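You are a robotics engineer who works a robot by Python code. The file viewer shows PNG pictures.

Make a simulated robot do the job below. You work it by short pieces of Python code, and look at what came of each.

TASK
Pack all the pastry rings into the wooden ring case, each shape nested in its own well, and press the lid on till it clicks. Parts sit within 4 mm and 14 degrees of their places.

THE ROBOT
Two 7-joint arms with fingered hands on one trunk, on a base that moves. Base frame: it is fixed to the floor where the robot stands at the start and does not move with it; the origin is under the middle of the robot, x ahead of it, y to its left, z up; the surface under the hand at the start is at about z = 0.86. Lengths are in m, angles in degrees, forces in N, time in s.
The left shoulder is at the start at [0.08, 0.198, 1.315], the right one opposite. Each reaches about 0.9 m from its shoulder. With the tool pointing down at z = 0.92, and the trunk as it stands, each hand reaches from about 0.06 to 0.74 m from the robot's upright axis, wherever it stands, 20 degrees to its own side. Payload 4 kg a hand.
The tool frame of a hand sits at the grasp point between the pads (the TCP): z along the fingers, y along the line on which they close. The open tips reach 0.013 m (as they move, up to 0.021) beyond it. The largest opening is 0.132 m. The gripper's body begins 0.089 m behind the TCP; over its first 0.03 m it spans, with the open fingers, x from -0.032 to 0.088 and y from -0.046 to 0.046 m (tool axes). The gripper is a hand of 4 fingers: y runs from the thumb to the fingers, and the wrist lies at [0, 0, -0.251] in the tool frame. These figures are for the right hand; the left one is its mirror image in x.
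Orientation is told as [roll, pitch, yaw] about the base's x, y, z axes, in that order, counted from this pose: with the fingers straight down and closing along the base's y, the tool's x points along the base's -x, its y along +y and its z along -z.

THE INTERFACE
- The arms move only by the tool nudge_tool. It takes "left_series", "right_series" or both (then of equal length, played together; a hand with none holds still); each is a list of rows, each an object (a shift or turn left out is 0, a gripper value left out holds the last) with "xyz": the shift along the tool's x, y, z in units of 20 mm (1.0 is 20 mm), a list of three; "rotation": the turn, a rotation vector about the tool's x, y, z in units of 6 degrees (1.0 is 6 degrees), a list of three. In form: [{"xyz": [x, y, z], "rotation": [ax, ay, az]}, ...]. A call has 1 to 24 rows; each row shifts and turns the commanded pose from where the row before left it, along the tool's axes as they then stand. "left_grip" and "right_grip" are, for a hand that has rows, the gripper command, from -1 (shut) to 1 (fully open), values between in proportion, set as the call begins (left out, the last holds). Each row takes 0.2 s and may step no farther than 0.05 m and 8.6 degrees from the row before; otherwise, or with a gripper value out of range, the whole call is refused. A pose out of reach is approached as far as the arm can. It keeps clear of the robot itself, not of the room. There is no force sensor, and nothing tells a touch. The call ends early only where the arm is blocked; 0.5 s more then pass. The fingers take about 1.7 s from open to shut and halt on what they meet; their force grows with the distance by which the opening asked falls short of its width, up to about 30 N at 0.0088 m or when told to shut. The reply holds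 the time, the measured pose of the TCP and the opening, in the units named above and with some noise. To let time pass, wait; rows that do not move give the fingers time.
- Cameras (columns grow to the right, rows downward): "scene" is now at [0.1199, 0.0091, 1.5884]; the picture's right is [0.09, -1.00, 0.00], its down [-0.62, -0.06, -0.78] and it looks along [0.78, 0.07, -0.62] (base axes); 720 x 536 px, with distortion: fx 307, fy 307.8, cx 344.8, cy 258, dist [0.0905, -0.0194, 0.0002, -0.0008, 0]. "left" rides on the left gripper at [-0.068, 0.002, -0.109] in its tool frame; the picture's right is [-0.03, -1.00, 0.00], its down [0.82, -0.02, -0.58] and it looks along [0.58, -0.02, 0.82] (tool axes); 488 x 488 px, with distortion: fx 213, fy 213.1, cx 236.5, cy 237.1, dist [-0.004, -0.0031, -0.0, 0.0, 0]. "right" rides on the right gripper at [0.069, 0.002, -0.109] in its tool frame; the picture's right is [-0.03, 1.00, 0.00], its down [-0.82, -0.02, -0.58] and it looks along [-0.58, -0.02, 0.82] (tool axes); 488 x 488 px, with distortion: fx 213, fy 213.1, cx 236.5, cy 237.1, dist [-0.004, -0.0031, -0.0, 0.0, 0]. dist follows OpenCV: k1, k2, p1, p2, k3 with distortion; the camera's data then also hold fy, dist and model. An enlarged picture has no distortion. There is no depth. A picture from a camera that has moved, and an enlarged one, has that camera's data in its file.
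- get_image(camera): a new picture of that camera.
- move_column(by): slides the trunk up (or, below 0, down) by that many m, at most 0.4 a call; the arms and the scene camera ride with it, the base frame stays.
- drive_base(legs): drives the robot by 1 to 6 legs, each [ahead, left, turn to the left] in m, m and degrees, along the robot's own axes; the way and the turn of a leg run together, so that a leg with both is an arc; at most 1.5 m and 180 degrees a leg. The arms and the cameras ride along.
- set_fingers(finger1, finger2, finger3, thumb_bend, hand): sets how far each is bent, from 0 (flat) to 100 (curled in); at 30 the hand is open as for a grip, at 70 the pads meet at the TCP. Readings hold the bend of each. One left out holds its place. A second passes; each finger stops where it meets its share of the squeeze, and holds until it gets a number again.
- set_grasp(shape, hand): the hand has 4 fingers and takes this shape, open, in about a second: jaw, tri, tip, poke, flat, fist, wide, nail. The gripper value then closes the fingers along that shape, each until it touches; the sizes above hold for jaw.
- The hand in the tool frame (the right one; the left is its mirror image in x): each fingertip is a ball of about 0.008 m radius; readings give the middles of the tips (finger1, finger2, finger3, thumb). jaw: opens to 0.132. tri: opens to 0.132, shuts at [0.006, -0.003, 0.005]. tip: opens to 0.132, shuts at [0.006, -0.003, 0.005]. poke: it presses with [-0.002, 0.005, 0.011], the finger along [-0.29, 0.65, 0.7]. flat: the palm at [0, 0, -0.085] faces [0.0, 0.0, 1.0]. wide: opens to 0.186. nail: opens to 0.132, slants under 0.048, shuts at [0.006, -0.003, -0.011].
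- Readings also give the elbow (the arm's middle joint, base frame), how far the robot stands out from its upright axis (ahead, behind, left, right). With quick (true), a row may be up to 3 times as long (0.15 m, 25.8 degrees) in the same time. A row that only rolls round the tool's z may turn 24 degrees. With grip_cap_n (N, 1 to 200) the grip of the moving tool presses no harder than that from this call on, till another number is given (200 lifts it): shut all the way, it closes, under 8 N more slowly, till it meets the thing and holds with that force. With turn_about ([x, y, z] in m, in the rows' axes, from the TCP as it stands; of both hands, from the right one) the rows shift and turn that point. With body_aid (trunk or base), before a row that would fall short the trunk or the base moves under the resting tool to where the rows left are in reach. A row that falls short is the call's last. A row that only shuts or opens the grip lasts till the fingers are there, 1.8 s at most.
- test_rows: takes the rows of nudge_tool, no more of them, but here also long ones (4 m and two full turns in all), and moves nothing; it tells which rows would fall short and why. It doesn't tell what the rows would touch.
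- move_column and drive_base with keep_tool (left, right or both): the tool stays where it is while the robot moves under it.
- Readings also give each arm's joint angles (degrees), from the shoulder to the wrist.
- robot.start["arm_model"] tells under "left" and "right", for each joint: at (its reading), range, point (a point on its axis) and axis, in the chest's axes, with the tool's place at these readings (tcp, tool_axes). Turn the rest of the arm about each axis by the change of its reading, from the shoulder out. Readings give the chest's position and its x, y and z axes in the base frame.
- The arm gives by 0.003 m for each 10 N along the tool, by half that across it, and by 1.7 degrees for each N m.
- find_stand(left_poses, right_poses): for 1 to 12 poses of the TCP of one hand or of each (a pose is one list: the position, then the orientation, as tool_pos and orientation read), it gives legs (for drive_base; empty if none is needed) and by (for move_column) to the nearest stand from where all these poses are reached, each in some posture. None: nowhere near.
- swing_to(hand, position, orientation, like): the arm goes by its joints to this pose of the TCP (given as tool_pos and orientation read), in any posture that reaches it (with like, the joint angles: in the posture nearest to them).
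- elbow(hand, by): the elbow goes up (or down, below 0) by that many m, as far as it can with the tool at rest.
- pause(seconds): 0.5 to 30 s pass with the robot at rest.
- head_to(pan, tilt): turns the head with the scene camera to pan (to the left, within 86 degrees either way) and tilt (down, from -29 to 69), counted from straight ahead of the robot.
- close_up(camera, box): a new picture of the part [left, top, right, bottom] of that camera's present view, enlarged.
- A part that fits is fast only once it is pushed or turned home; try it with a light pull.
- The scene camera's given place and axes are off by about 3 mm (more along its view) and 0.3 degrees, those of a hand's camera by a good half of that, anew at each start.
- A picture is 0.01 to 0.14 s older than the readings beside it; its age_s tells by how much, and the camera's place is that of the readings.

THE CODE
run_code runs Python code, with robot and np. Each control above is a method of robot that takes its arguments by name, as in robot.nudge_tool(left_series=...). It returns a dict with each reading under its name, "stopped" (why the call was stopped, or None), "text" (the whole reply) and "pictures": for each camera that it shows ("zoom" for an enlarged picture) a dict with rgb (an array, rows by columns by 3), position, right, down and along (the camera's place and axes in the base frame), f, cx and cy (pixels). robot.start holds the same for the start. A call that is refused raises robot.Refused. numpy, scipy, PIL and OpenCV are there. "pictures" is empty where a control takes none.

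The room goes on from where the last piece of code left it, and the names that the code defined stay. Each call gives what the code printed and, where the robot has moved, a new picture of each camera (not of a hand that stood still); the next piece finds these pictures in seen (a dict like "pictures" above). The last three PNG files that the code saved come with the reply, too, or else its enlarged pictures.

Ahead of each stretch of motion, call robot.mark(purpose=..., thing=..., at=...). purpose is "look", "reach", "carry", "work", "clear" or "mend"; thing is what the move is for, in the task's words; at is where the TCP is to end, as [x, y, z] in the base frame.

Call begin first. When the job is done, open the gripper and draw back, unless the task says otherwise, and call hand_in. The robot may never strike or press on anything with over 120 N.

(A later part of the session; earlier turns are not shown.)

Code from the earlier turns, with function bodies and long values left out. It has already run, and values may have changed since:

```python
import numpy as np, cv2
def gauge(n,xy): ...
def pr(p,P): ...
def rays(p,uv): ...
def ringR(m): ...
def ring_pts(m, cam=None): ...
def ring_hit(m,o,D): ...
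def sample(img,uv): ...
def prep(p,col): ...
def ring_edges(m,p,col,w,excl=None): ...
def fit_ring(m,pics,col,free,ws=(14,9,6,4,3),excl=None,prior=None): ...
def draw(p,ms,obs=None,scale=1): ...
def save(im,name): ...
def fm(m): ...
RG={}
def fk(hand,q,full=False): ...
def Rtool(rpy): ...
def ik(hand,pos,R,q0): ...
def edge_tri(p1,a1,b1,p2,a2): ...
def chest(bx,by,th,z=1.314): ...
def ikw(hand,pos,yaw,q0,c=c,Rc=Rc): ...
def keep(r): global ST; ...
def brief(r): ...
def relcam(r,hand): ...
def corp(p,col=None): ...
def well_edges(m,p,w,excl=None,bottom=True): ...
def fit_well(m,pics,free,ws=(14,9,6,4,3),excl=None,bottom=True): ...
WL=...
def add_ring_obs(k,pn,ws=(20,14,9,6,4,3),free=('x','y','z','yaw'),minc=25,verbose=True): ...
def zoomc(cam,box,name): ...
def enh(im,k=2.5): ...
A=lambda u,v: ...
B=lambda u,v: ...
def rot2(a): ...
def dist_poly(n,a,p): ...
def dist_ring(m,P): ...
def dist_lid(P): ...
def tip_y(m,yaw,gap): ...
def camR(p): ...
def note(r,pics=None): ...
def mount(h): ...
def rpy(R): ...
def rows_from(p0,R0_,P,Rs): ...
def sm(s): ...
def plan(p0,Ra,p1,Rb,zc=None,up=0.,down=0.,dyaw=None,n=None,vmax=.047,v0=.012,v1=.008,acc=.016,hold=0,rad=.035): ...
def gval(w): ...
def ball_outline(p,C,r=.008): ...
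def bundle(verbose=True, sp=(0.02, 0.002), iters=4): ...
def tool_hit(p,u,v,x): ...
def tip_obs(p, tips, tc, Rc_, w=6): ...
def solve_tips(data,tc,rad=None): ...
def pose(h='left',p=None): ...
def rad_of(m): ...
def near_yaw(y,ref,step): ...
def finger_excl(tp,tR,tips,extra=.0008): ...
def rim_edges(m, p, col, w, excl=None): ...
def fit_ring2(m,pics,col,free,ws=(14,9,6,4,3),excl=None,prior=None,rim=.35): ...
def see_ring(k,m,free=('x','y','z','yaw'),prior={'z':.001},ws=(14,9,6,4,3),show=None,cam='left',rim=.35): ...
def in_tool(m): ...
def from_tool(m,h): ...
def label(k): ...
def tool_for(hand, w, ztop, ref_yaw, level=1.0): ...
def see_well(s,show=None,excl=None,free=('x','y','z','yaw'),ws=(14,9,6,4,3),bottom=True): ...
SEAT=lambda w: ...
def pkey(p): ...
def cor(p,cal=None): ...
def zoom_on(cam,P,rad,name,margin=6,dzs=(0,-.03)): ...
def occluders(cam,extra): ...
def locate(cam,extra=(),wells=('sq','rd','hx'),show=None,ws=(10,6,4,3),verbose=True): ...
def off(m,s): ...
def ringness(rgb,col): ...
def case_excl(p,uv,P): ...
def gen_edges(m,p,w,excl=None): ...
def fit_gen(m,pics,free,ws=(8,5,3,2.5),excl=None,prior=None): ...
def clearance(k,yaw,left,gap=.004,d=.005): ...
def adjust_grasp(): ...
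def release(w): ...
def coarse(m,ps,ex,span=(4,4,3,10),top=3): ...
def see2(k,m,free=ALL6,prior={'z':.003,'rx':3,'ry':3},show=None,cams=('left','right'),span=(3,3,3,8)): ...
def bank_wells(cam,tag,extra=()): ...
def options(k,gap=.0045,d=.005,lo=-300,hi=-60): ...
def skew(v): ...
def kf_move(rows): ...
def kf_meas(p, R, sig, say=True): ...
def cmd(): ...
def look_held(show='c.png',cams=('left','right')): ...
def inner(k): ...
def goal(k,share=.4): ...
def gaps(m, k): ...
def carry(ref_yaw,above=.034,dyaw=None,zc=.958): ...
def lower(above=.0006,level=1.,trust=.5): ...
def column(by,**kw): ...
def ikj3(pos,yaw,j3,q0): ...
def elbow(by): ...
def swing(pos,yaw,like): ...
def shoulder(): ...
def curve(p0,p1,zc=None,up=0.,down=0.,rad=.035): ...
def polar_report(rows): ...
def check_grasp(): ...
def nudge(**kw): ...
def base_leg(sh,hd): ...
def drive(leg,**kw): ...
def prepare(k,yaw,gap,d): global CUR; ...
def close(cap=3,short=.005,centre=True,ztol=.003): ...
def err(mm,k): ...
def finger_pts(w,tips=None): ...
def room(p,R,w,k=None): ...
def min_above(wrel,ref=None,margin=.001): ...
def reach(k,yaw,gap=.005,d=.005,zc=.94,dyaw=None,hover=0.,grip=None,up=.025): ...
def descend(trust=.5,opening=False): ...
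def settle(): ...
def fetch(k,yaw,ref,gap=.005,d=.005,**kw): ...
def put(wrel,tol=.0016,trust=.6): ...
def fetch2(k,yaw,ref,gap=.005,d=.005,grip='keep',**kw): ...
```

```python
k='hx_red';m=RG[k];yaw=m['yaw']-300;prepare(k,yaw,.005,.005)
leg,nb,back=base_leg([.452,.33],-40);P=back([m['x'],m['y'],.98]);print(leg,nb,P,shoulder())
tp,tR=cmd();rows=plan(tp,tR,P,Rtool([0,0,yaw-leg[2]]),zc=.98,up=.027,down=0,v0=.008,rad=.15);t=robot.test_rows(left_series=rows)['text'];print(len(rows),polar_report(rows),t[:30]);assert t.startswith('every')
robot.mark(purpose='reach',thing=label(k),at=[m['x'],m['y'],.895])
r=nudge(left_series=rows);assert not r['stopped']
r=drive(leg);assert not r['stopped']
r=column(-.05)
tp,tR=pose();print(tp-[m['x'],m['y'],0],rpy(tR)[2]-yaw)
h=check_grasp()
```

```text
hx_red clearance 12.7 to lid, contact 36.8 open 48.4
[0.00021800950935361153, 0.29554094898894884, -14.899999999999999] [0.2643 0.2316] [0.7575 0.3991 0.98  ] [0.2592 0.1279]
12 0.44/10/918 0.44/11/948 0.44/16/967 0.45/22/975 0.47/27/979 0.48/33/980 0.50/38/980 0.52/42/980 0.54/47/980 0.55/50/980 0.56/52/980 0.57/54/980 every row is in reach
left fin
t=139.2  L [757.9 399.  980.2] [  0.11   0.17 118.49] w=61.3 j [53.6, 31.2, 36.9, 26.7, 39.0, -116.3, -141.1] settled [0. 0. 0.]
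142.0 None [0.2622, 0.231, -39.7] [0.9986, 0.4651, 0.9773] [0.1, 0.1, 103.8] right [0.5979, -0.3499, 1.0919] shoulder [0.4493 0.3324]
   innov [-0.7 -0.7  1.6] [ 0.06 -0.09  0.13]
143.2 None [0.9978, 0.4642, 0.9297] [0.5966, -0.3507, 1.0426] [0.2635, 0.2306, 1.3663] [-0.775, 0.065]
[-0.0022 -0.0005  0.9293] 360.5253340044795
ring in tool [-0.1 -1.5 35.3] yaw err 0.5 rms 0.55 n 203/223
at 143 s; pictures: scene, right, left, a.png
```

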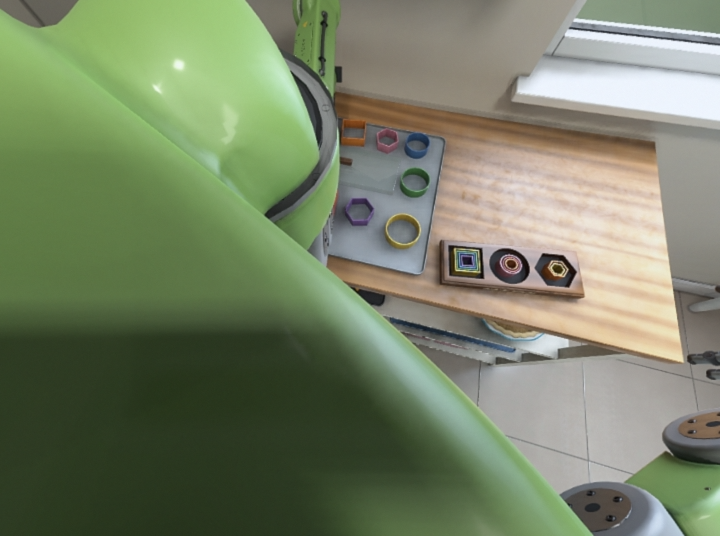

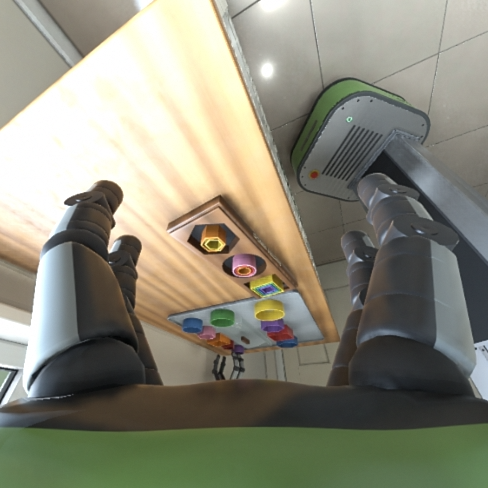

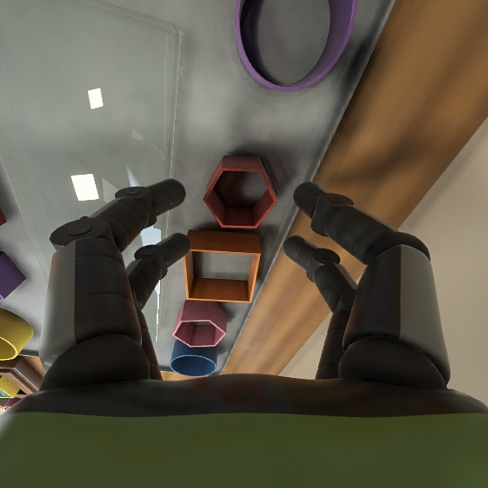

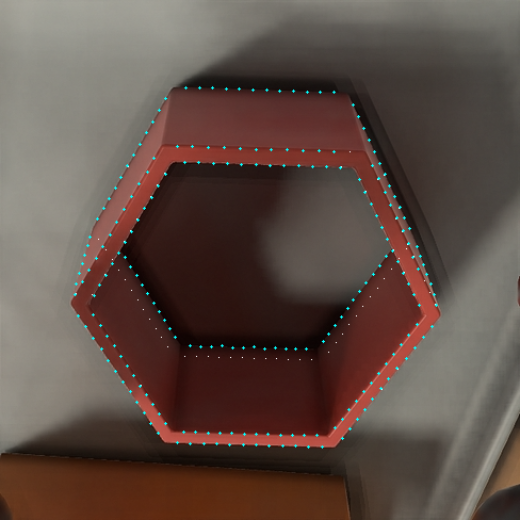

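```python
def carry(ref_yaw,above=.034,dyaw=None,zc=.958):
    k=CUR['k'];w=goal(k);tp,tR=cmd();tgt,Rt=tool_for(CUR['hand'],w,SEAT(w)+above,ref_yaw,level=0)
    rows=plan(tp,tR,tgt,Rt,zc=zc,up=.035,down=.010,dyaw=dyaw,v0=.008,v1=.003)
    if len(rows)>24: rows=plan(tp,tR,tgt,Rt,zc=zc,up=.035,down=.010,dyaw=dyaw,v0=.008,v1=.004,vmax=.0492,acc=.024)
    t=robot.test_rows(left_series=rows)['text'];assert t.startswith('every row'),t
    robot.mark(purpose='carry',thing=label(k),at=(tgt-[0,0,above]).tolist())
    r=nudge(left_series=rows);assert not r['stopped'];print('tips',(np.array(r['left_fingertips'])[:,1:]*1000).ravel())
    mm=look_held();print('room inner/well',gaps(mm,k));return mm
h=descend(opening=True)
if np.abs(h[:2]).max()<.004 and abs(h[2])<.005:
    if close(ztol=.0018): mm=carry(-230)
```

```text
t=144.7  L [1001.3  466.6  893.1] [  0.2    0.05 103.54] w=48.3 j [53.6, 34.2, 28.9, 26.5, 35.2, -109.0, -145.3] settled [0. 0. 0.]
ring in tool [-0.5  0.3 -1.7] yaw err -0.0 rms 0.47 n 191/223
   innov [ 0.5 -0.4 -1.6] [-0.09  0.18  0.07]
t=145.9  L [1001.3  466.7  892.8] [  0.21   0.02 103.52] w=35.6 j [53.6, 34.2, 28.9, 26.5, 35.2, -109.0, -145.4] settled [0. 0. 0.]
tips [ 26.2   5.   24.5   5.  -24.3   4.  -23.4   5.1]
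held [-0.2  0.6 -2.4] x=1000.7 y=466.7 z=895.2 a=23.9 h=29.7 t=2.1 yaw=44.2 rx=-0.2 ry=-0.0 rms=0.43 n=190/205
t=151.2  L [ 714.8 -188.   929.2] [ -0.12  -0.13 128.52] w=35.7 j [-23.1, 38.6, 37.6, 12.3, 34.0, -107.1, -44.4] settled [0. 0. 0.]
tips [ 24.8   4.4  24.5   5.  -24.3   4.  -23.4   5.1]
locate left [ 1.42  0.08 -0.36  0.05 -0.24 -0.16] {'rd': 67, 'hx': 37} rms 0.36
   innov [-0.6 -0.2 -0.6] [0.03 0.24 0.14]
hx_red off top (-0.2,-0.4) bottom (-0.2,-0.3) above floor 33.0 yaw -0.4 tilt (0.1,-0.1) rms 0.56 n 261/310 in tool [ 0.3  0.4 -2. ]
room inner/well (np.float64(2.1), np.float64(16.6))
at 151 s; pictures: scene, left, a.png, c.png
```

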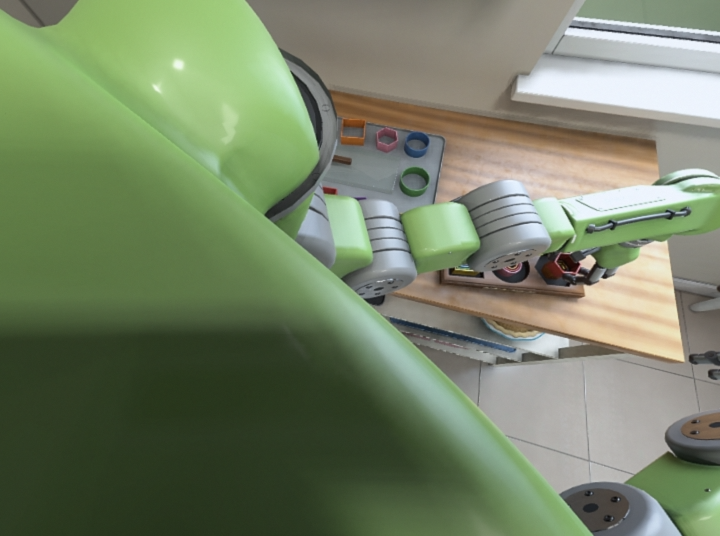

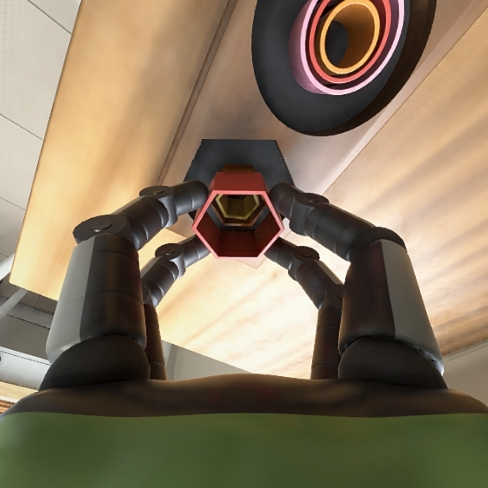

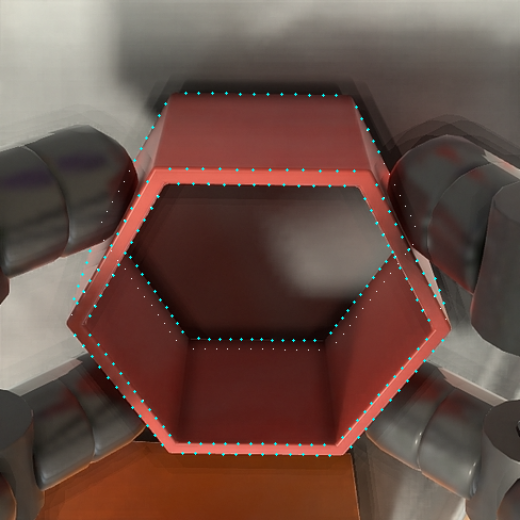

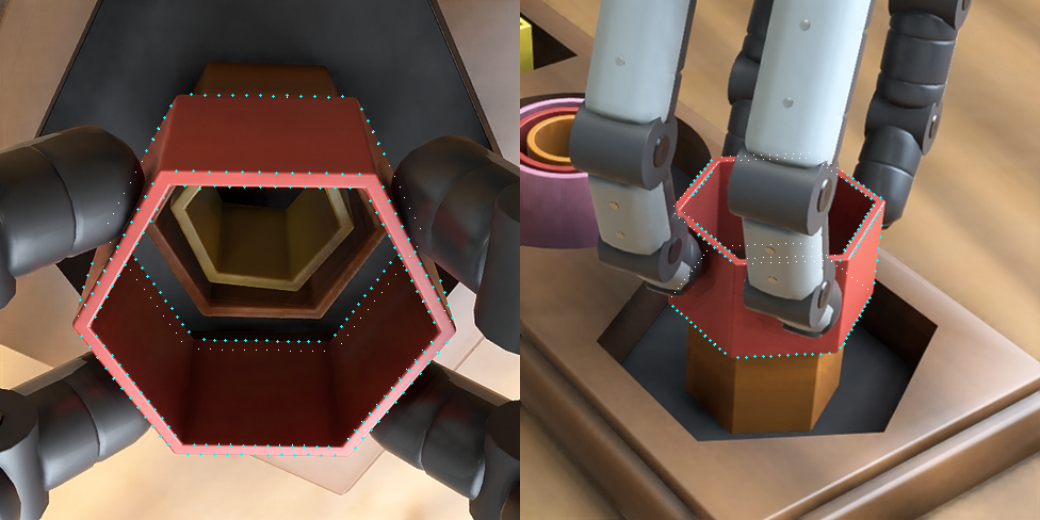

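```python
mm=put(.044)
```

```text
release 4.8 mm above the floor; room to other rings 42.0
t=153.1  L [ 714.6 -186.5  902.5] [ -0.2   -0.11 128.47] w=35.7 j [-23.1, 39.1, 32.0, 15.5, 32.7, -104.6, -45.6] settled [0. 0. 0.]
locate left [ 0.27 -1.1   0.66  0.14 -0.05 -0.12] {'rd': 58, 'hx': 39} rms 0.23
   innov [-1.4  0.9 -0.1] [ 0.28 -0.12  0.09]
hx_red off top (-1.4,1.2) bottom (-1.3,1.4) above floor 5.0 yaw -0.3 tilt (0.4,-0.2) rms 0.40 n 258/275 in tool [ 0.2  0.4 -2.3]
room inner/well (np.float64(1.1), np.float64(15.1))
NOT RELEASED 0.0018240431756455127 0.00022212868750007622
at 153 s; pictures: scene, left, c.png
```

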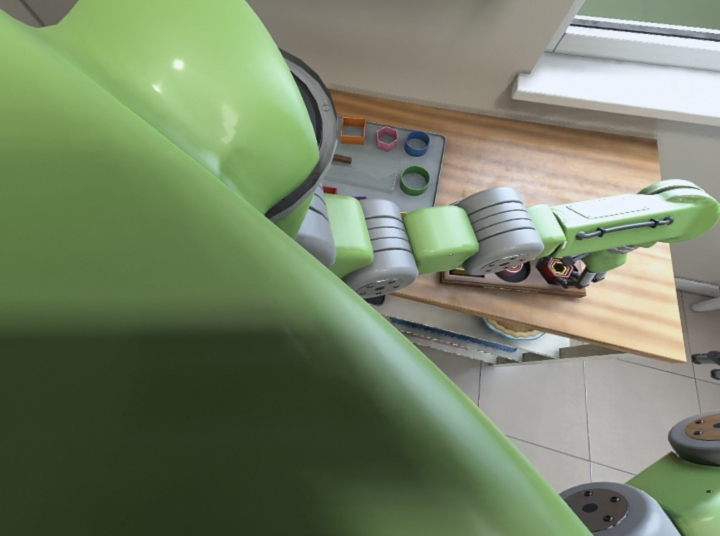

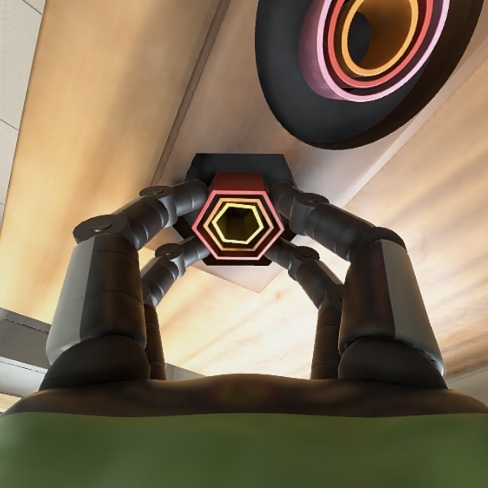

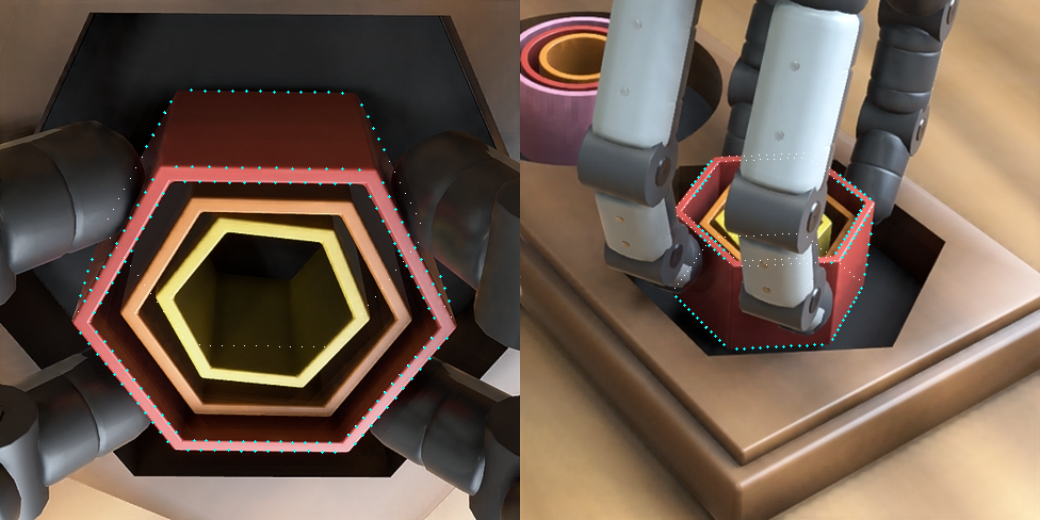

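```python
def trim(wrel,tol=.0016,trust=.3):
    k=CUR['k'];mm=lower(above=CUR['ab'],trust=trust)
    if mm['cnt']>.6*mm['of'] and err(mm,k)<tol: return release(wrel)
    print('NOT RELEASED',err(mm,k))
mm=trim(.044)
```

```text
t=153.6  L [ 717.  -186.8  901.3] [  0.36   0.07 128.53] w=35.7 j [-22.8, 39.2, 31.8, 15.6, 33.2, -104.2, -46.1] settled [0. 0. 0.]
locate left [-0.83 -0.35 -0.64  0.17 -0.31 -0.18] {'rd': 60, 'hx': 40} rms 0.31
   innov [-0.8  0.2  0.5] [-0.06  0.22  0.15]
hx_red off top (-0.3,-0.0) bottom (-0.4,-0.2) above floor 5.2 yaw -0.3 tilt (-0.3,0.2) rms 0.43 n 253/274 in tool [ 0.3  0.4 -2.2]
room inner/well (np.float64(2.2), np.float64(16.6))
t=154.8  L [ 717.1 -186.8  901.3] [  0.32   0.07 128.5 ] w=43.6 j [-22.8, 39.1, 31.9, 15.6, 33.1, -104.3, -46.1] settled [0. 0. 0.]
PLACED hx_red off top (-0.4,-0.3) bottom (-0.5,-0.2) above floor 0.2 yaw -1.4 tilt (0.1,0.2) rms 0.40 n 273/282
at 155 s; pictures: scene, left, c.png, d.png
```

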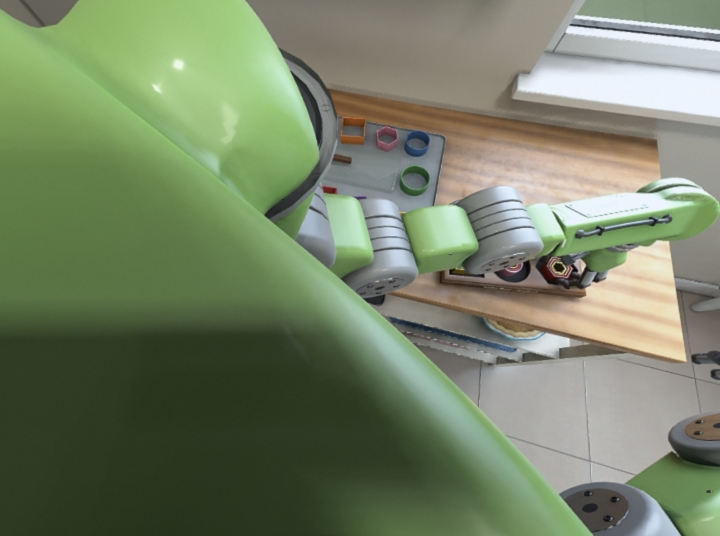

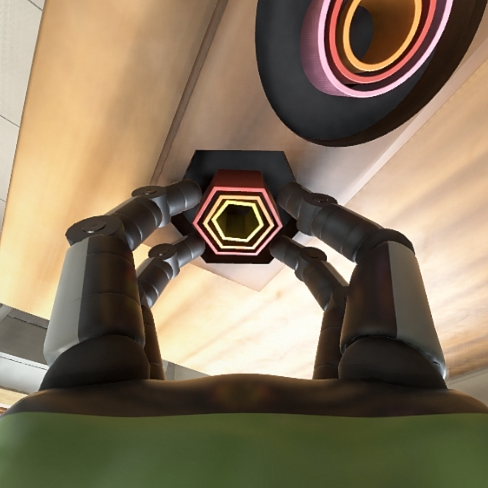

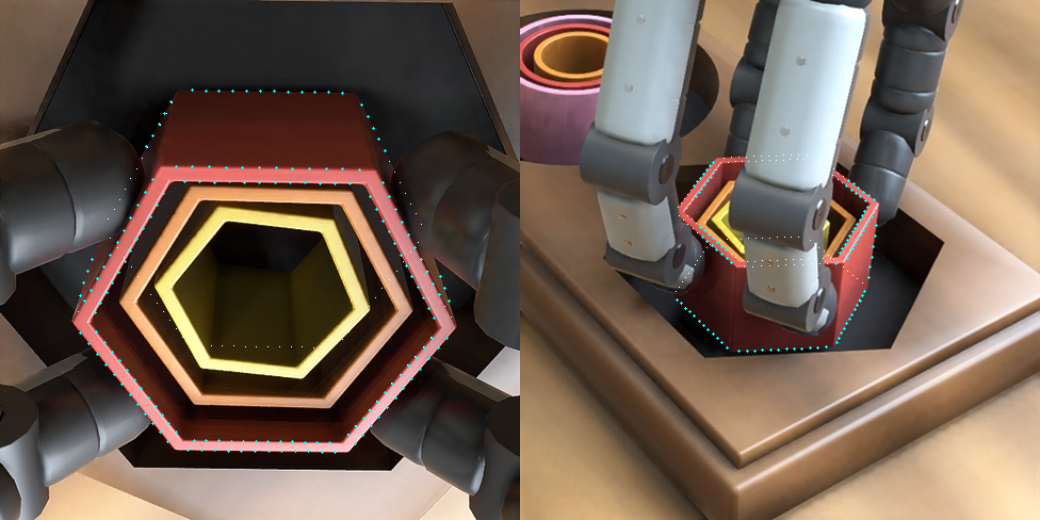

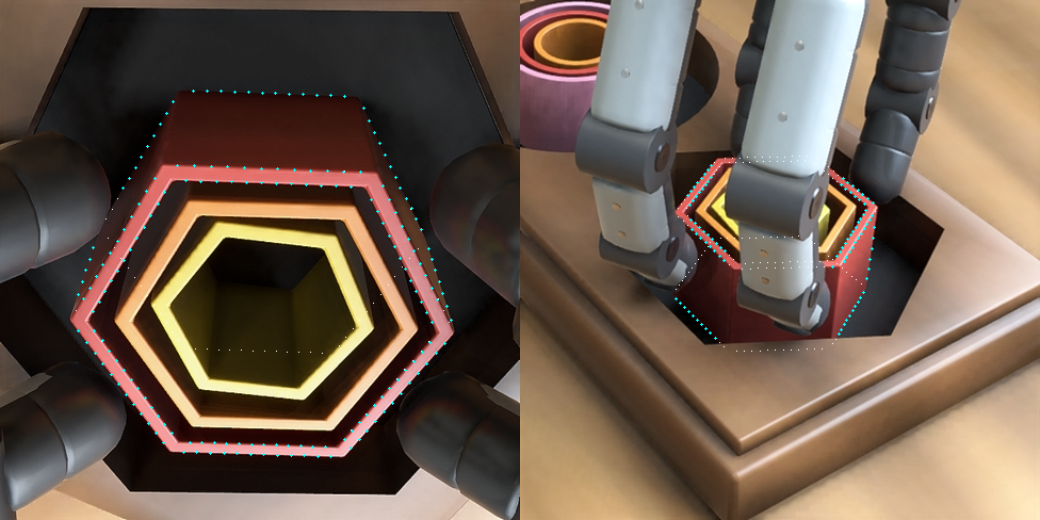

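```python
mm=fetch2('rd_purple',-180,-215,d=.0045)
```

```text
rd_purple clearance 33.6 to lid, contact 48.4 open 59.6
t=159.5  L [999.6 566.2 925.3] [  0.23   0.11 179.7 ] w=44.4 j [63.2, 46.9, 25.7, 14.3, 33.5, -105.1, -80.4] settled [0. 0. 0.]
ring in tool [-0.5  1.9 28.5] yaw err -0.3 rms 0.50 n 190/201
   innov [ 0.5  2.  -0.1] [-0.23 -0.11 -0.3 ]
t=161.8  L [999.1 561.9 896.4] [  0.25   0.13 179.84] w=59.4 j [63.0, 48.6, 19.8, 14.9, 31.2, -100.0, -82.5] settled [0. 0. 0.]
ring in tool [ 0.4 -0.9  0.6] yaw err -0.2 rms 0.47 n 202/220
   innov [-0.3 -0.4  0.1] [-0.25 -0.12 -0.16]
t=163.0  L [999.2 561.8 896.1] [  0.26   0.07 179.81] w=45.5 j [63.0, 48.7, 19.6, 14.9, 31.1, -100.0, -82.6] settled [0. 0. 0.]
tips [ 30.3   4.9  30.3   5.2 -29.6   5.1 -29.9   5.3]
held [ 0.5 -0.2  0.3] x=999.7 y=562.0 z=895.8 a=28.9 h=29.7 t=2.1 yaw=0.0 rx=-0.2 ry=-0.0 rms=0.43 n=198/205
t=168.1  L [697.8 -86.9 932.7] [ -0.23   0.29 144.95] w=45.0 j [-19.6, 1.6, 72.2, 24.0, 40.8, -120.3, -24.5] settled [0. 0. 0.]
tips [ 30.3   4.9  30.3   5.2 -29.6   5.1 -30.2   5.2]
locate left [ 0.1  -0.21  0.72  0.06  0.   -0.07] {'sq': 62, 'rd': 40, 'hx': 30} rms 0.18
   innov [-0.2 -1.7 -0.9] [ 0.03 -0.3   0.01]
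rd_purple off top (0.3,-1.7) bottom (0.0,-1.4) above floor 33.1 yaw 0.0 tilt (0.6,0.5) rms 0.57 n 251/308 in tool [ 1.  -0.   0.4]
room inner/well (np.float64(0.4), np.float64(15.7))
at 168 s; pictures: scene, left, a.png, c.png
```

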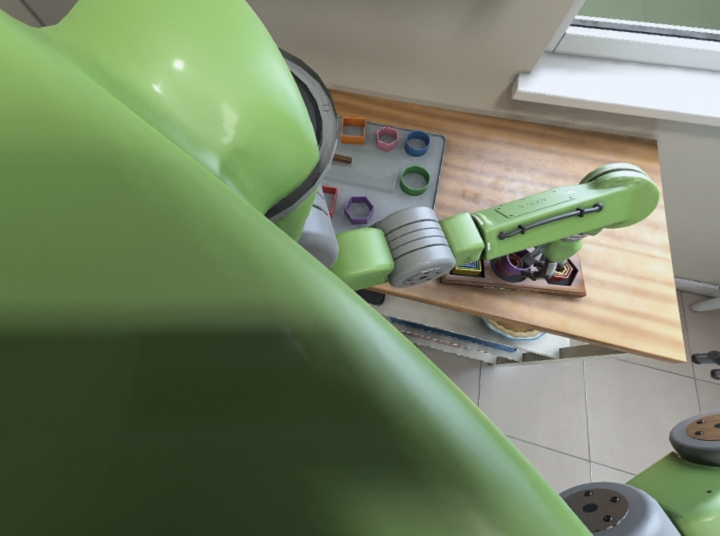

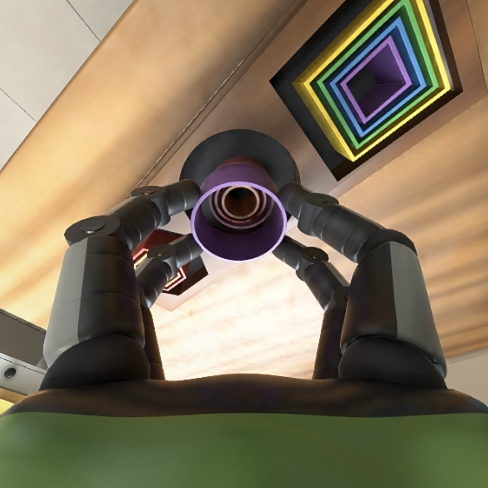

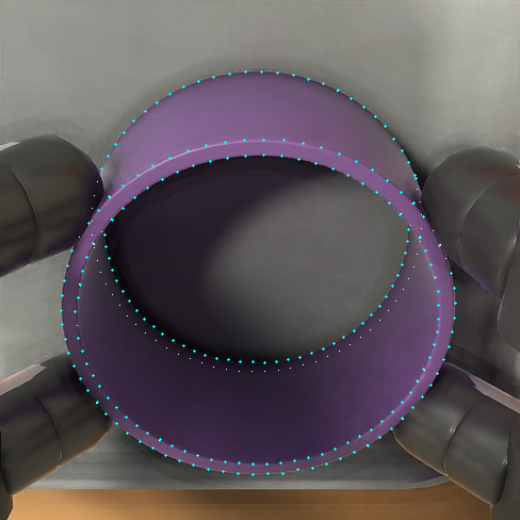

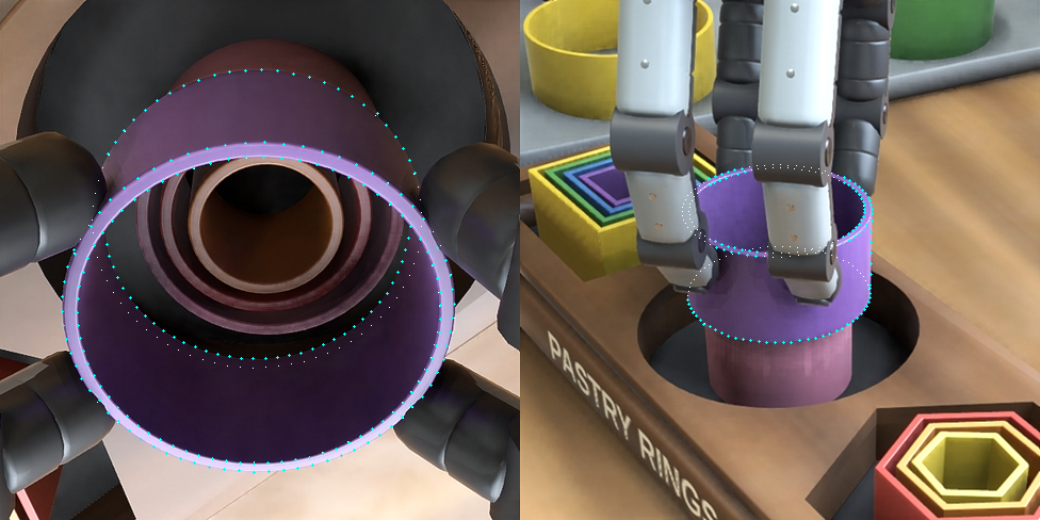

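```python
def put(wrel,tol=.0017,trust=.6,wnext=None):
    k=CUR['k'];ab=min_above(wnext or wrel);mm=lower(above=ab,trust=trust);w=WL[k[:2]];CUR['ab']=ab
    hi=mm['z']-SEAT(w)-ab
    if mm['cnt']>.6*mm['of'] and err(mm,k)<tol and -.0012<hi<.002 and np.hypot(mm['rx'],mm['ry'])<2: return release(wrel)
    print('NOT RELEASED',err(mm,k),hi)
mm=put(.057,wnext=.071)
```

```text
release 4.5 mm above the floor; room to other rings 18.3
t=169.9  L [698.5 -85.  905.8] [ -0.13   1.13 145.05] w=45.0 j [-19.5, 0.3, 68.9, 25.9, 37.7, -115.3, -27.4] settled [0. 0. 0.]
locate left [ 0.3  -0.64  0.47  0.04 -0.06  0.05] {'sq': 46, 'rd': 31, 'hx': 32} rms 0.15
   innov [ 0.5 -0.3  1.6] [ 0.01 -0.23 -0.04]
rd_purple off top (0.7,0.4) bottom (0.9,0.4) above floor 6.1 yaw 0.0 tilt (-0.0,-0.2) rms 0.61 n 212/258 in tool [ 1.  -0.   0.4]
room inner/well (np.float64(2.1), np.float64(16.1))
t=171.2  L [699.6 -83.6 904.9] [ -0.02   1.19 145.07] w=56.0 j [-19.5, 0.1, 69.0, 26.1, 37.7, -115.2, -27.5] settled [0. 0. 0.]
PLACED rd_purple off top (1.0,1.1) bottom (1.0,1.1) above floor 0.2 yaw 0.0 tilt (0.2,0.0) rms 0.55 n 231/268
at 171 s; pictures: scene, left, c.png, d.png
```

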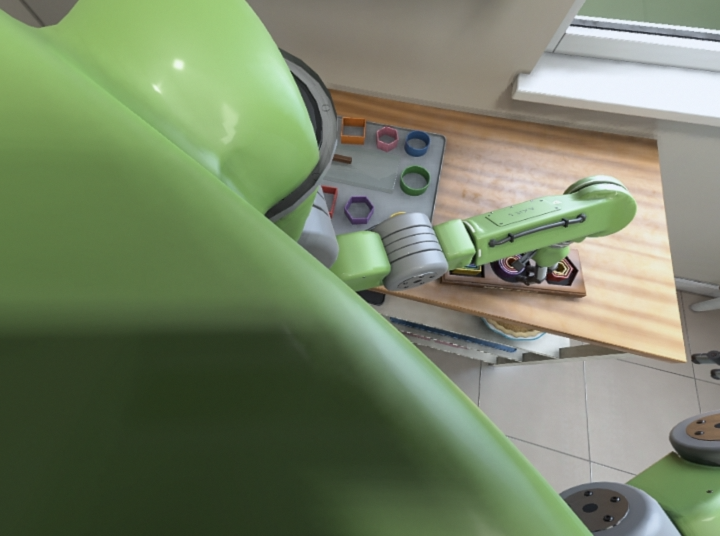

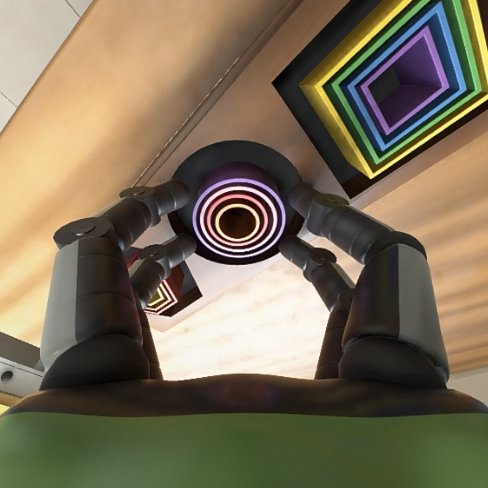

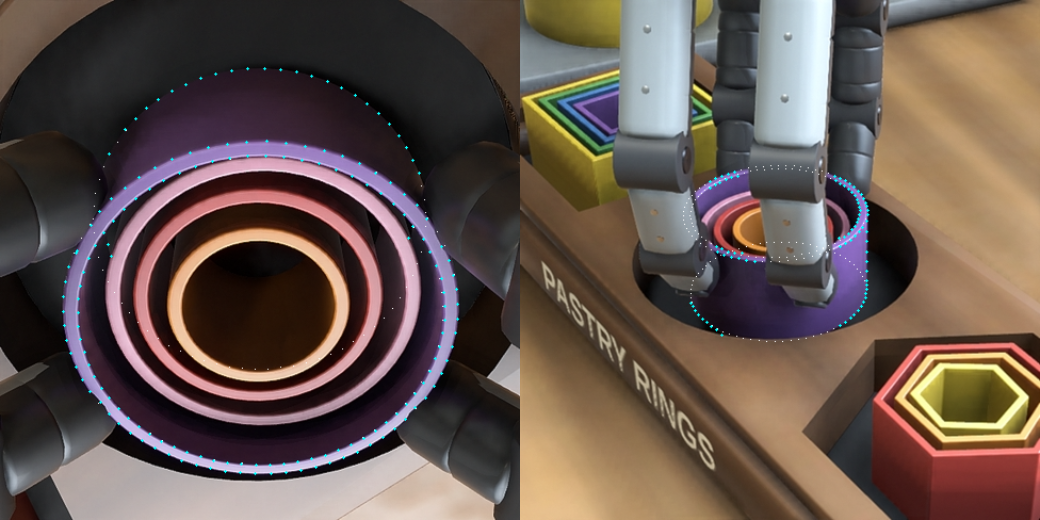

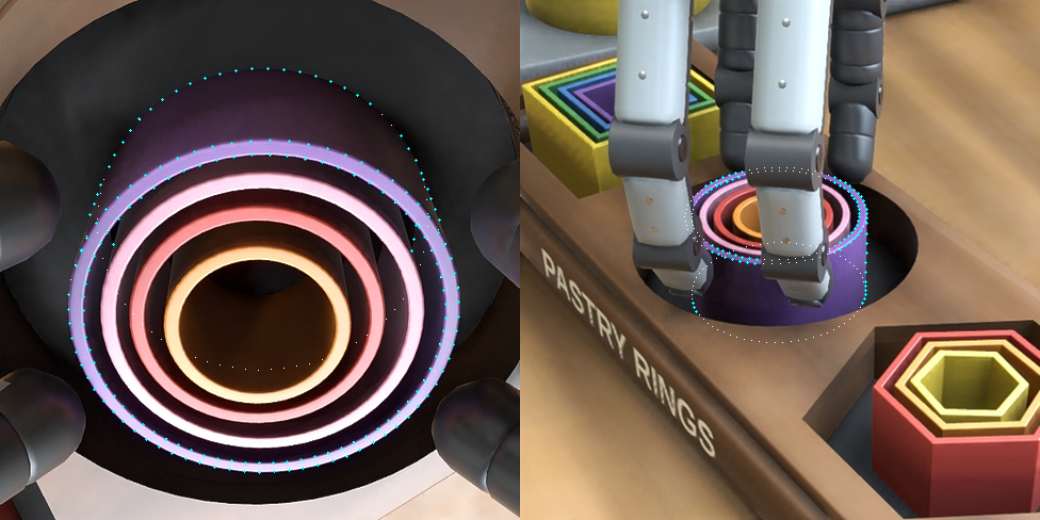

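```python
mm=fetch('rd_blue',-245,-245,d=.0045)
```

```text
rd_blue clearance 25.0 to hx_pink, contact 59.6 open 70.6
t=175.0  L [1006.4  194.8  895.9] [  0.09  -0.09 115.2 ] w=69.3 j [26.0, 35.9, 31.1, 21.9, 34.4, -107.7, -106.5] settled [0. 0. 0.]
ring in tool [-0.6 -0.3  1.1] yaw err 0.2 rms 0.72 n 188/224
   innov [ 0.  -0.7  0.6] [0.04 0.12 0.2 ]
t=176.1  L [1006.6  194.7  896.2] [  0.08  -0.07 115.2 ] w=56.3 j [26.0, 36.0, 31.1, 21.8, 34.4, -107.7, -106.5] settled [0. 0. 0.]
tips [ 35.8   5.1  34.6   5.6 -35.6   5.  -36.8   5.1]
held [-0.8 -0.3  1.3] x=1006.5 y=195.5 z=894.9 a=33.9 h=29.7 t=2.1 yaw=0.0 rx=0.1 ry=0.1 rms=0.65 n=179/217
t=179.4  L [698.9 -87.6 933.3] [ -0.11  -0.18 115.23] w=56.7 j [-19.5, 2.4, 69.4, 27.3, 42.5, -122.8, -52.9] settled [0. 0. 0.]
tips [ 35.8   5.1  34.6   5.6 -35.6   5.  -35.5   4.2]
locate left [-0.68 -0.69 -0.35  0.02 -0.02 -0.02] {'sq': 29, 'rd': 40, 'hx': 52} rms 0.24
   innov [-1.1 -1.1 -0.7] [0.21 0.01 0.24]
rd_blue off top (-0.5,-0.9) bottom (-0.5,-0.8) above floor 33.7 yaw 0.0 tilt (0.1,0.1) rms 0.46 n 327/350 in tool [-0.5 -0.4  0.9]
room inner/well (np.float64(0.4), np.float64(11.1))
at 179 s; pictures: scene, left, a.png, c.png
```

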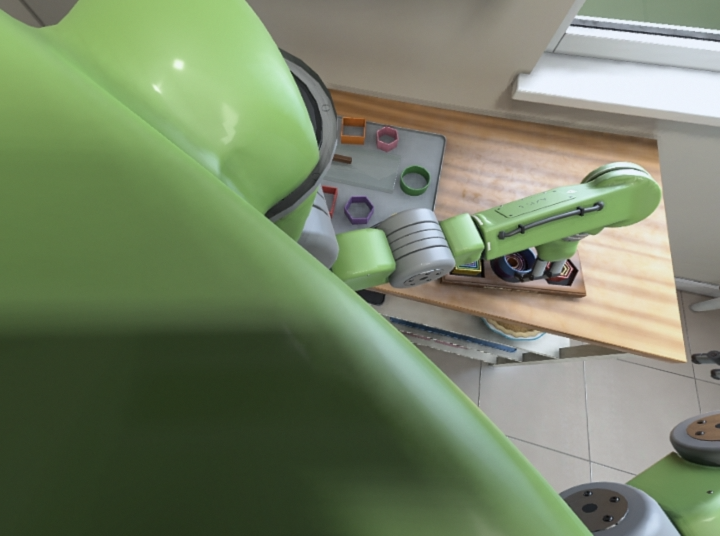

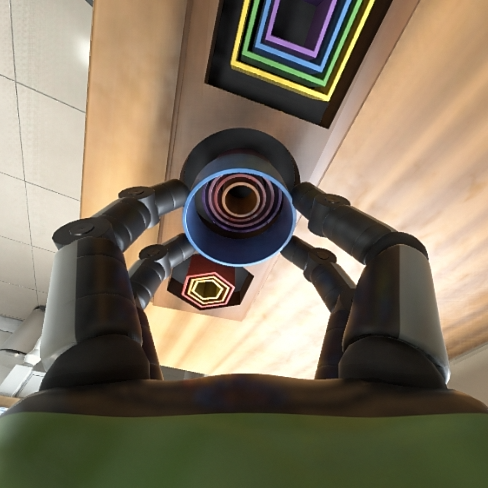

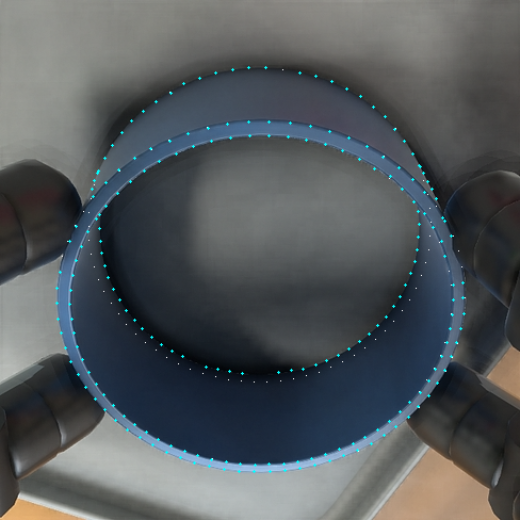

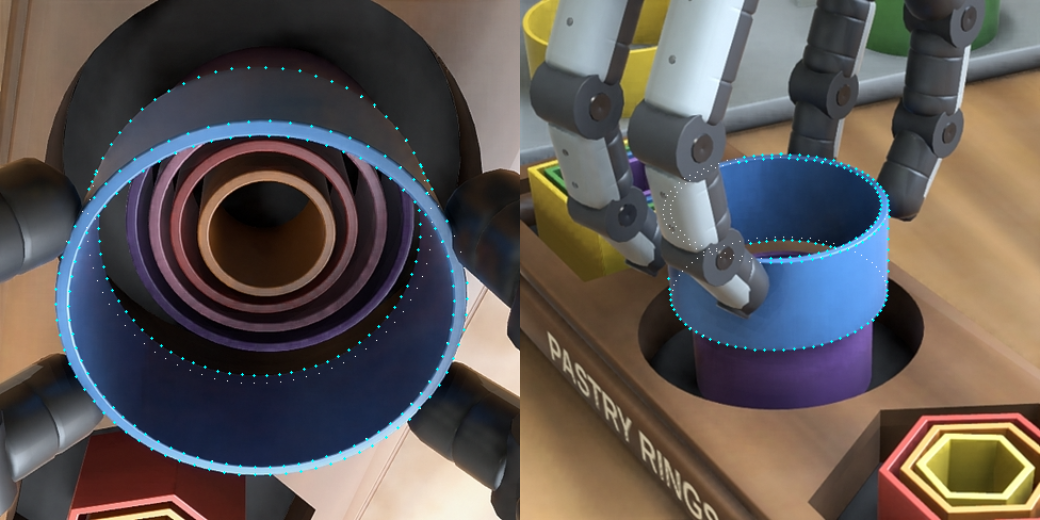

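```python
mm=put(.068,trust=.4)
for j in ('hx_pink','sq_orange'): options(j,d=.0045)
```

```text
release 3.8 mm above the floor; room to other rings 36.8
t=181.9  L [698.7 -85.3 904.2] [ -0.08  -0.07 115.3 ] w=56.7 j [-19.2, 2.5, 65.0, 28.3, 39.6, -117.8, -56.0] settled [0. 0. 0.]
locate left [ 0.52 -0.19  0.75  0.09 -0.02  0.06] {'sq': 28, 'rd': 26, 'hx': 59} rms 0.21
   innov [0.  0.5 0.1] [0.19 0.05 0.13]
rd_blue off top (0.8,1.1) bottom (0.8,1.2) above floor 3.9 yaw 0.0 tilt (0.0,0.0) rms 0.47 n 253/278 in tool [-0.5 -0.4  0.9]
room inner/well (np.float64(2.6), np.float64(10.7))
t=183.2  L [698.7 -85.3 904.3] [ -0.08  -0.07 115.3 ] w=66.8 j [-19.2, 2.5, 65.0, 28.3, 39.6, -117.8, -56.0] settled [0. 0. 0.]
PLACED rd_blue off top (0.9,1.1) bottom (0.8,1.1) above floor 0.2 yaw 0.0 tilt (0.0,0.1) rms 0.39 n 259/288
hx_pink 29 -281 flat 2(lid) | -251 corner 5(lid) | -221 flat 5 | -191 corner 10 | -161 flat 9 | -131 corner 6 | -101 flat 2(lid) | -71 corner 5(lid)
sq_orange 34 -259 flat 4(lid) | -214 corner 10 | -169 flat 11 | -124 corner 4(lid) | -79 flat 4(lid)
at 183 s; pictures: scene, left, c.png, d.png
```

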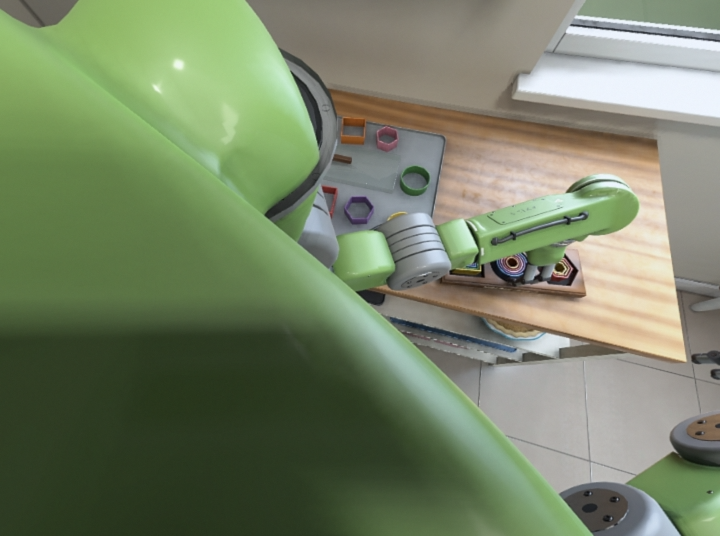

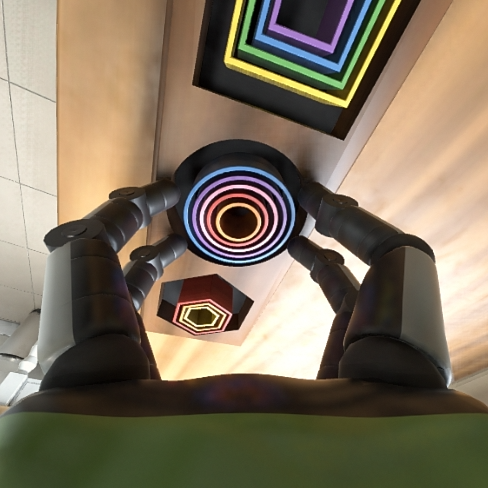

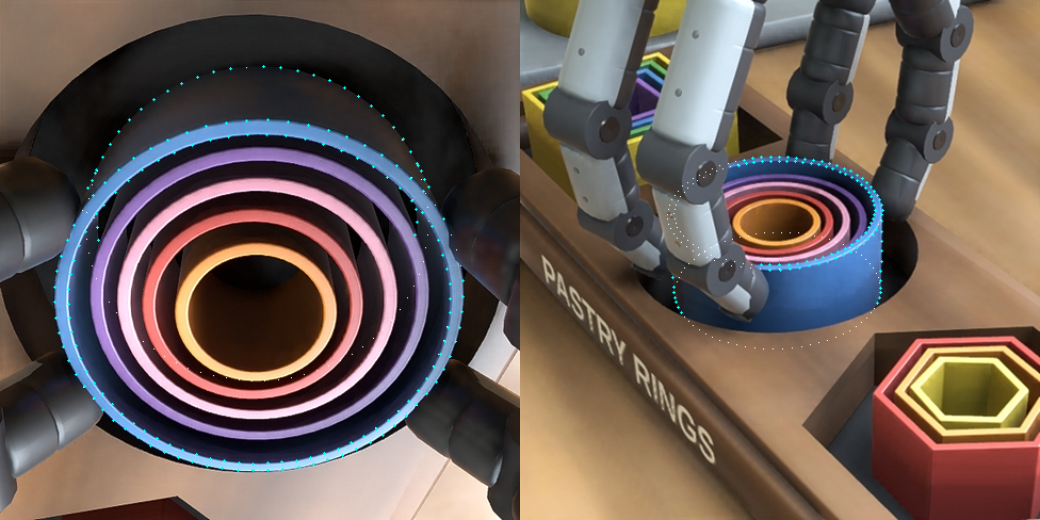

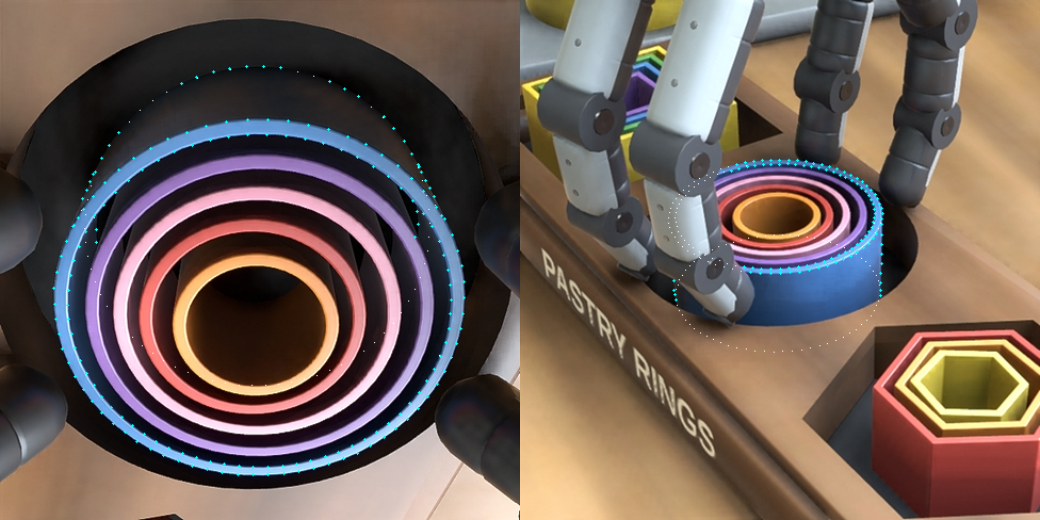

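```python
mm=fetch('sq_orange',RG['sq_orange']['yaw']-225,-215,gap=.0045,d=.0048)
```

```text
sq_orange clearance 10.3 to lid, contact 66.4 open 79.2
t=187.7  L [1005.   383.4  896. ] [ -0.04  -0.05 145.64] w=77.0 j [45.2, 29.3, 39.2, 21.3, 35.0, -109.0, -94.7] settled [0. 0. 0.]
ring in tool [-0.9  1.5 -0.2] yaw err 0.1 rms 0.42 n 221/224
   innov [ 1.6  0.8 -0.4] [ 0.06  0.02 -0.03]
t=188.6  L [1004.1  381.8  894.5] [ -0.06  -0.15 145.63] w=62.8 j [45.2, 28.5, 39.9, 21.6, 35.2, -109.3, -94.4] settled [0. 0. 0.]
tips [ 38.8   4.4  39.5   5.  -39.9   5.2 -38.4   5. ]
held [ 0.5 -0.2 -0.5] x=1004.7 y=381.6 z=895.0 a=33.9 h=29.7 t=2.1 yaw=10.7 rx=0.1 ry=0.1 rms=0.41 n=192/204
t=193.0  L [679.7  13.3 934. ] [  0.12  -0.1  144.81] w=61.5 j [-13.9, -29.9, 94.6, 34.0, 42.4, -122.3, -29.2] settled [0. 0. 0.]
tips [ 38.8   4.4  39.5   5.  -39.7   4.9 -38.4   5. ]
locate left [ 1.63 -0.25  0.97  0.04 -0.02  0.02] {'sq': 28, 'rd': 16, 'hx': 0} rms 0.15
   innov [-0.6  0.2  1.1] [-0.02  0.19  0.02]
sq_orange off top (-0.5,0.2) bottom (-0.9,0.5) above floor 35.2 yaw 0.3 tilt (0.5,0.8) rms 0.49 n 276/320 in tool [ 0.6 -0.1 -0.7]
room inner/well (np.float64(1.6), np.float64(6.1))
at 193 s; pictures: scene, left, a.png, c.png
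```

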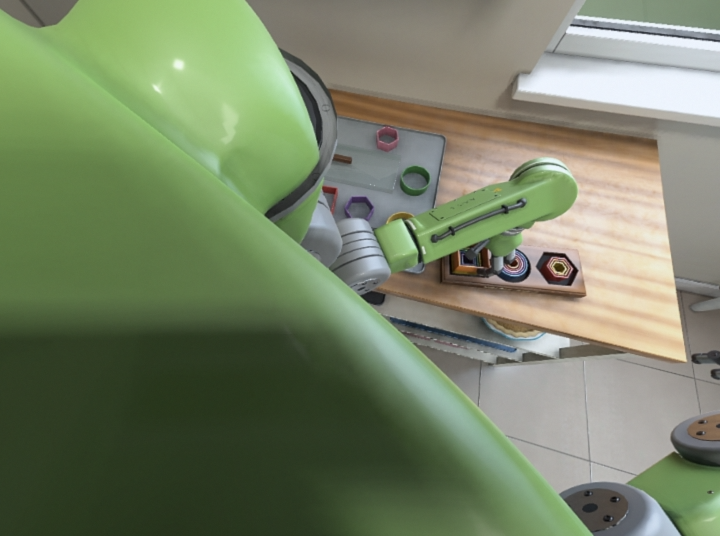

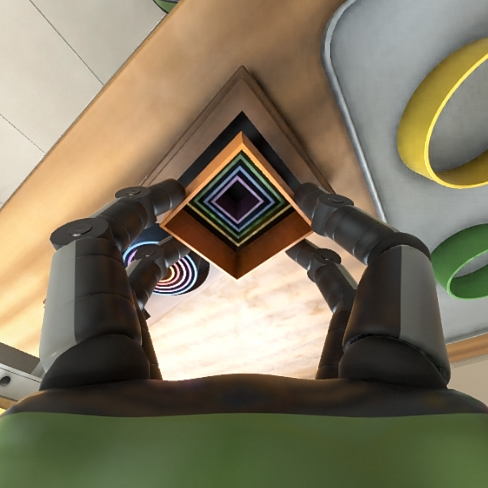

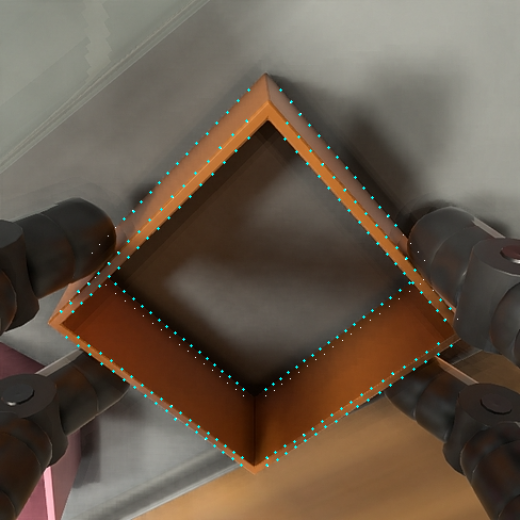

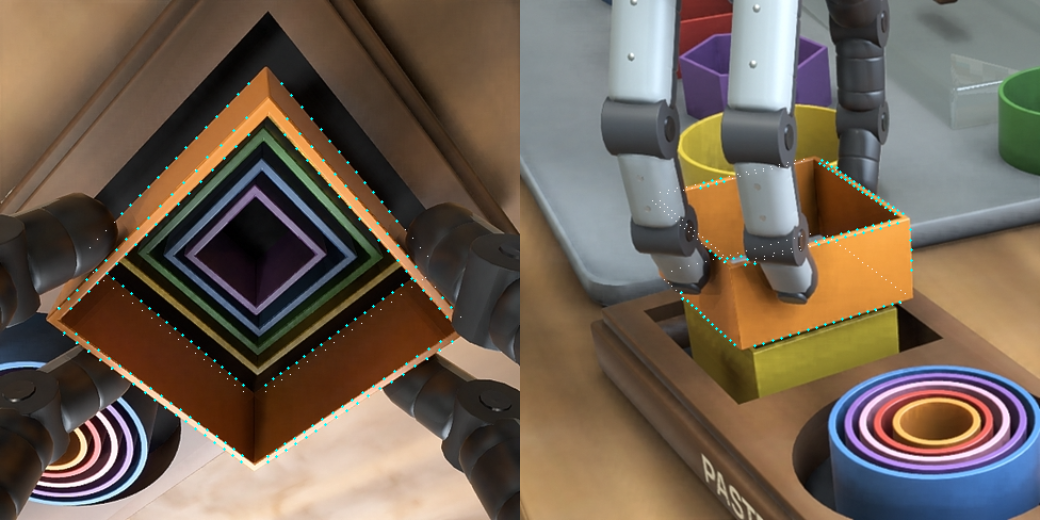

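```python
mm=put(.074)
options('hx_pink',gap=.011,d=.005);options('rd_green',gap=.005,d=.005)
```

```text
release 5.5 mm above the floor; room to other rings 17.1
t=195.0  L [682.3  13.2 904. ] [ -0.12   0.94 144.83] w=61.9 j [-14.2, -29.5, 89.4, 36.7, 39.3, -117.7, -31.6] settled [0. 0. 0.]
locate left [ 0.14 -1.13 -0.08  0.07 -0.01  0.01] {'sq': 21, 'rd': 25, 'hx': 0} rms 0.13
   innov [-0.1 -0.4  0.1] [ 0.09 -0.11  0.02]
sq_orange off top (0.2,-0.1) bottom (0.8,-0.4) above floor 5.3 yaw 0.3 tilt (-0.7,-1.2) rms 0.45 n 243/253 in tool [ 0.6 -0.4 -0.5]
room inner/well (np.float64(1.7), np.float64(6.1))
t=196.2  L [682.4  13.2 903.7] [ -0.12   0.93 144.83] w=73.9 j [-14.1, -29.4, 89.3, 36.7, 39.3, -117.7, -31.7] settled [0. 0. 0.]
PLACED sq_orange off top (1.1,-0.1) bottom (0.9,0.0) above floor 0.3 yaw 1.0 tilt (0.2,0.3) rms 0.32 n 270/277
hx_pink 29 -281 flat -4(lid) | -251 corner -2(lid) | -221 flat 1(lid) | -191 corner 19 | -161 flat 15 | -131 corner 1(lid) | -101 flat -4(lid) | -71 corner -2(lid)
rd_green 39 -285  12 | -270  24 | -255  14 | -240  4(lid) | -225  -3(lid) | -210  -5(lid) | -195  -6(lid) | -180  -5(lid) | -165  -6(lid) | -150  -6(lid) | -135  -4(lid) | -120  3(lid) | -105  12 | -90  24 | -75  14
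at 196 s; pictures: scene, left, c.png, d.png
```

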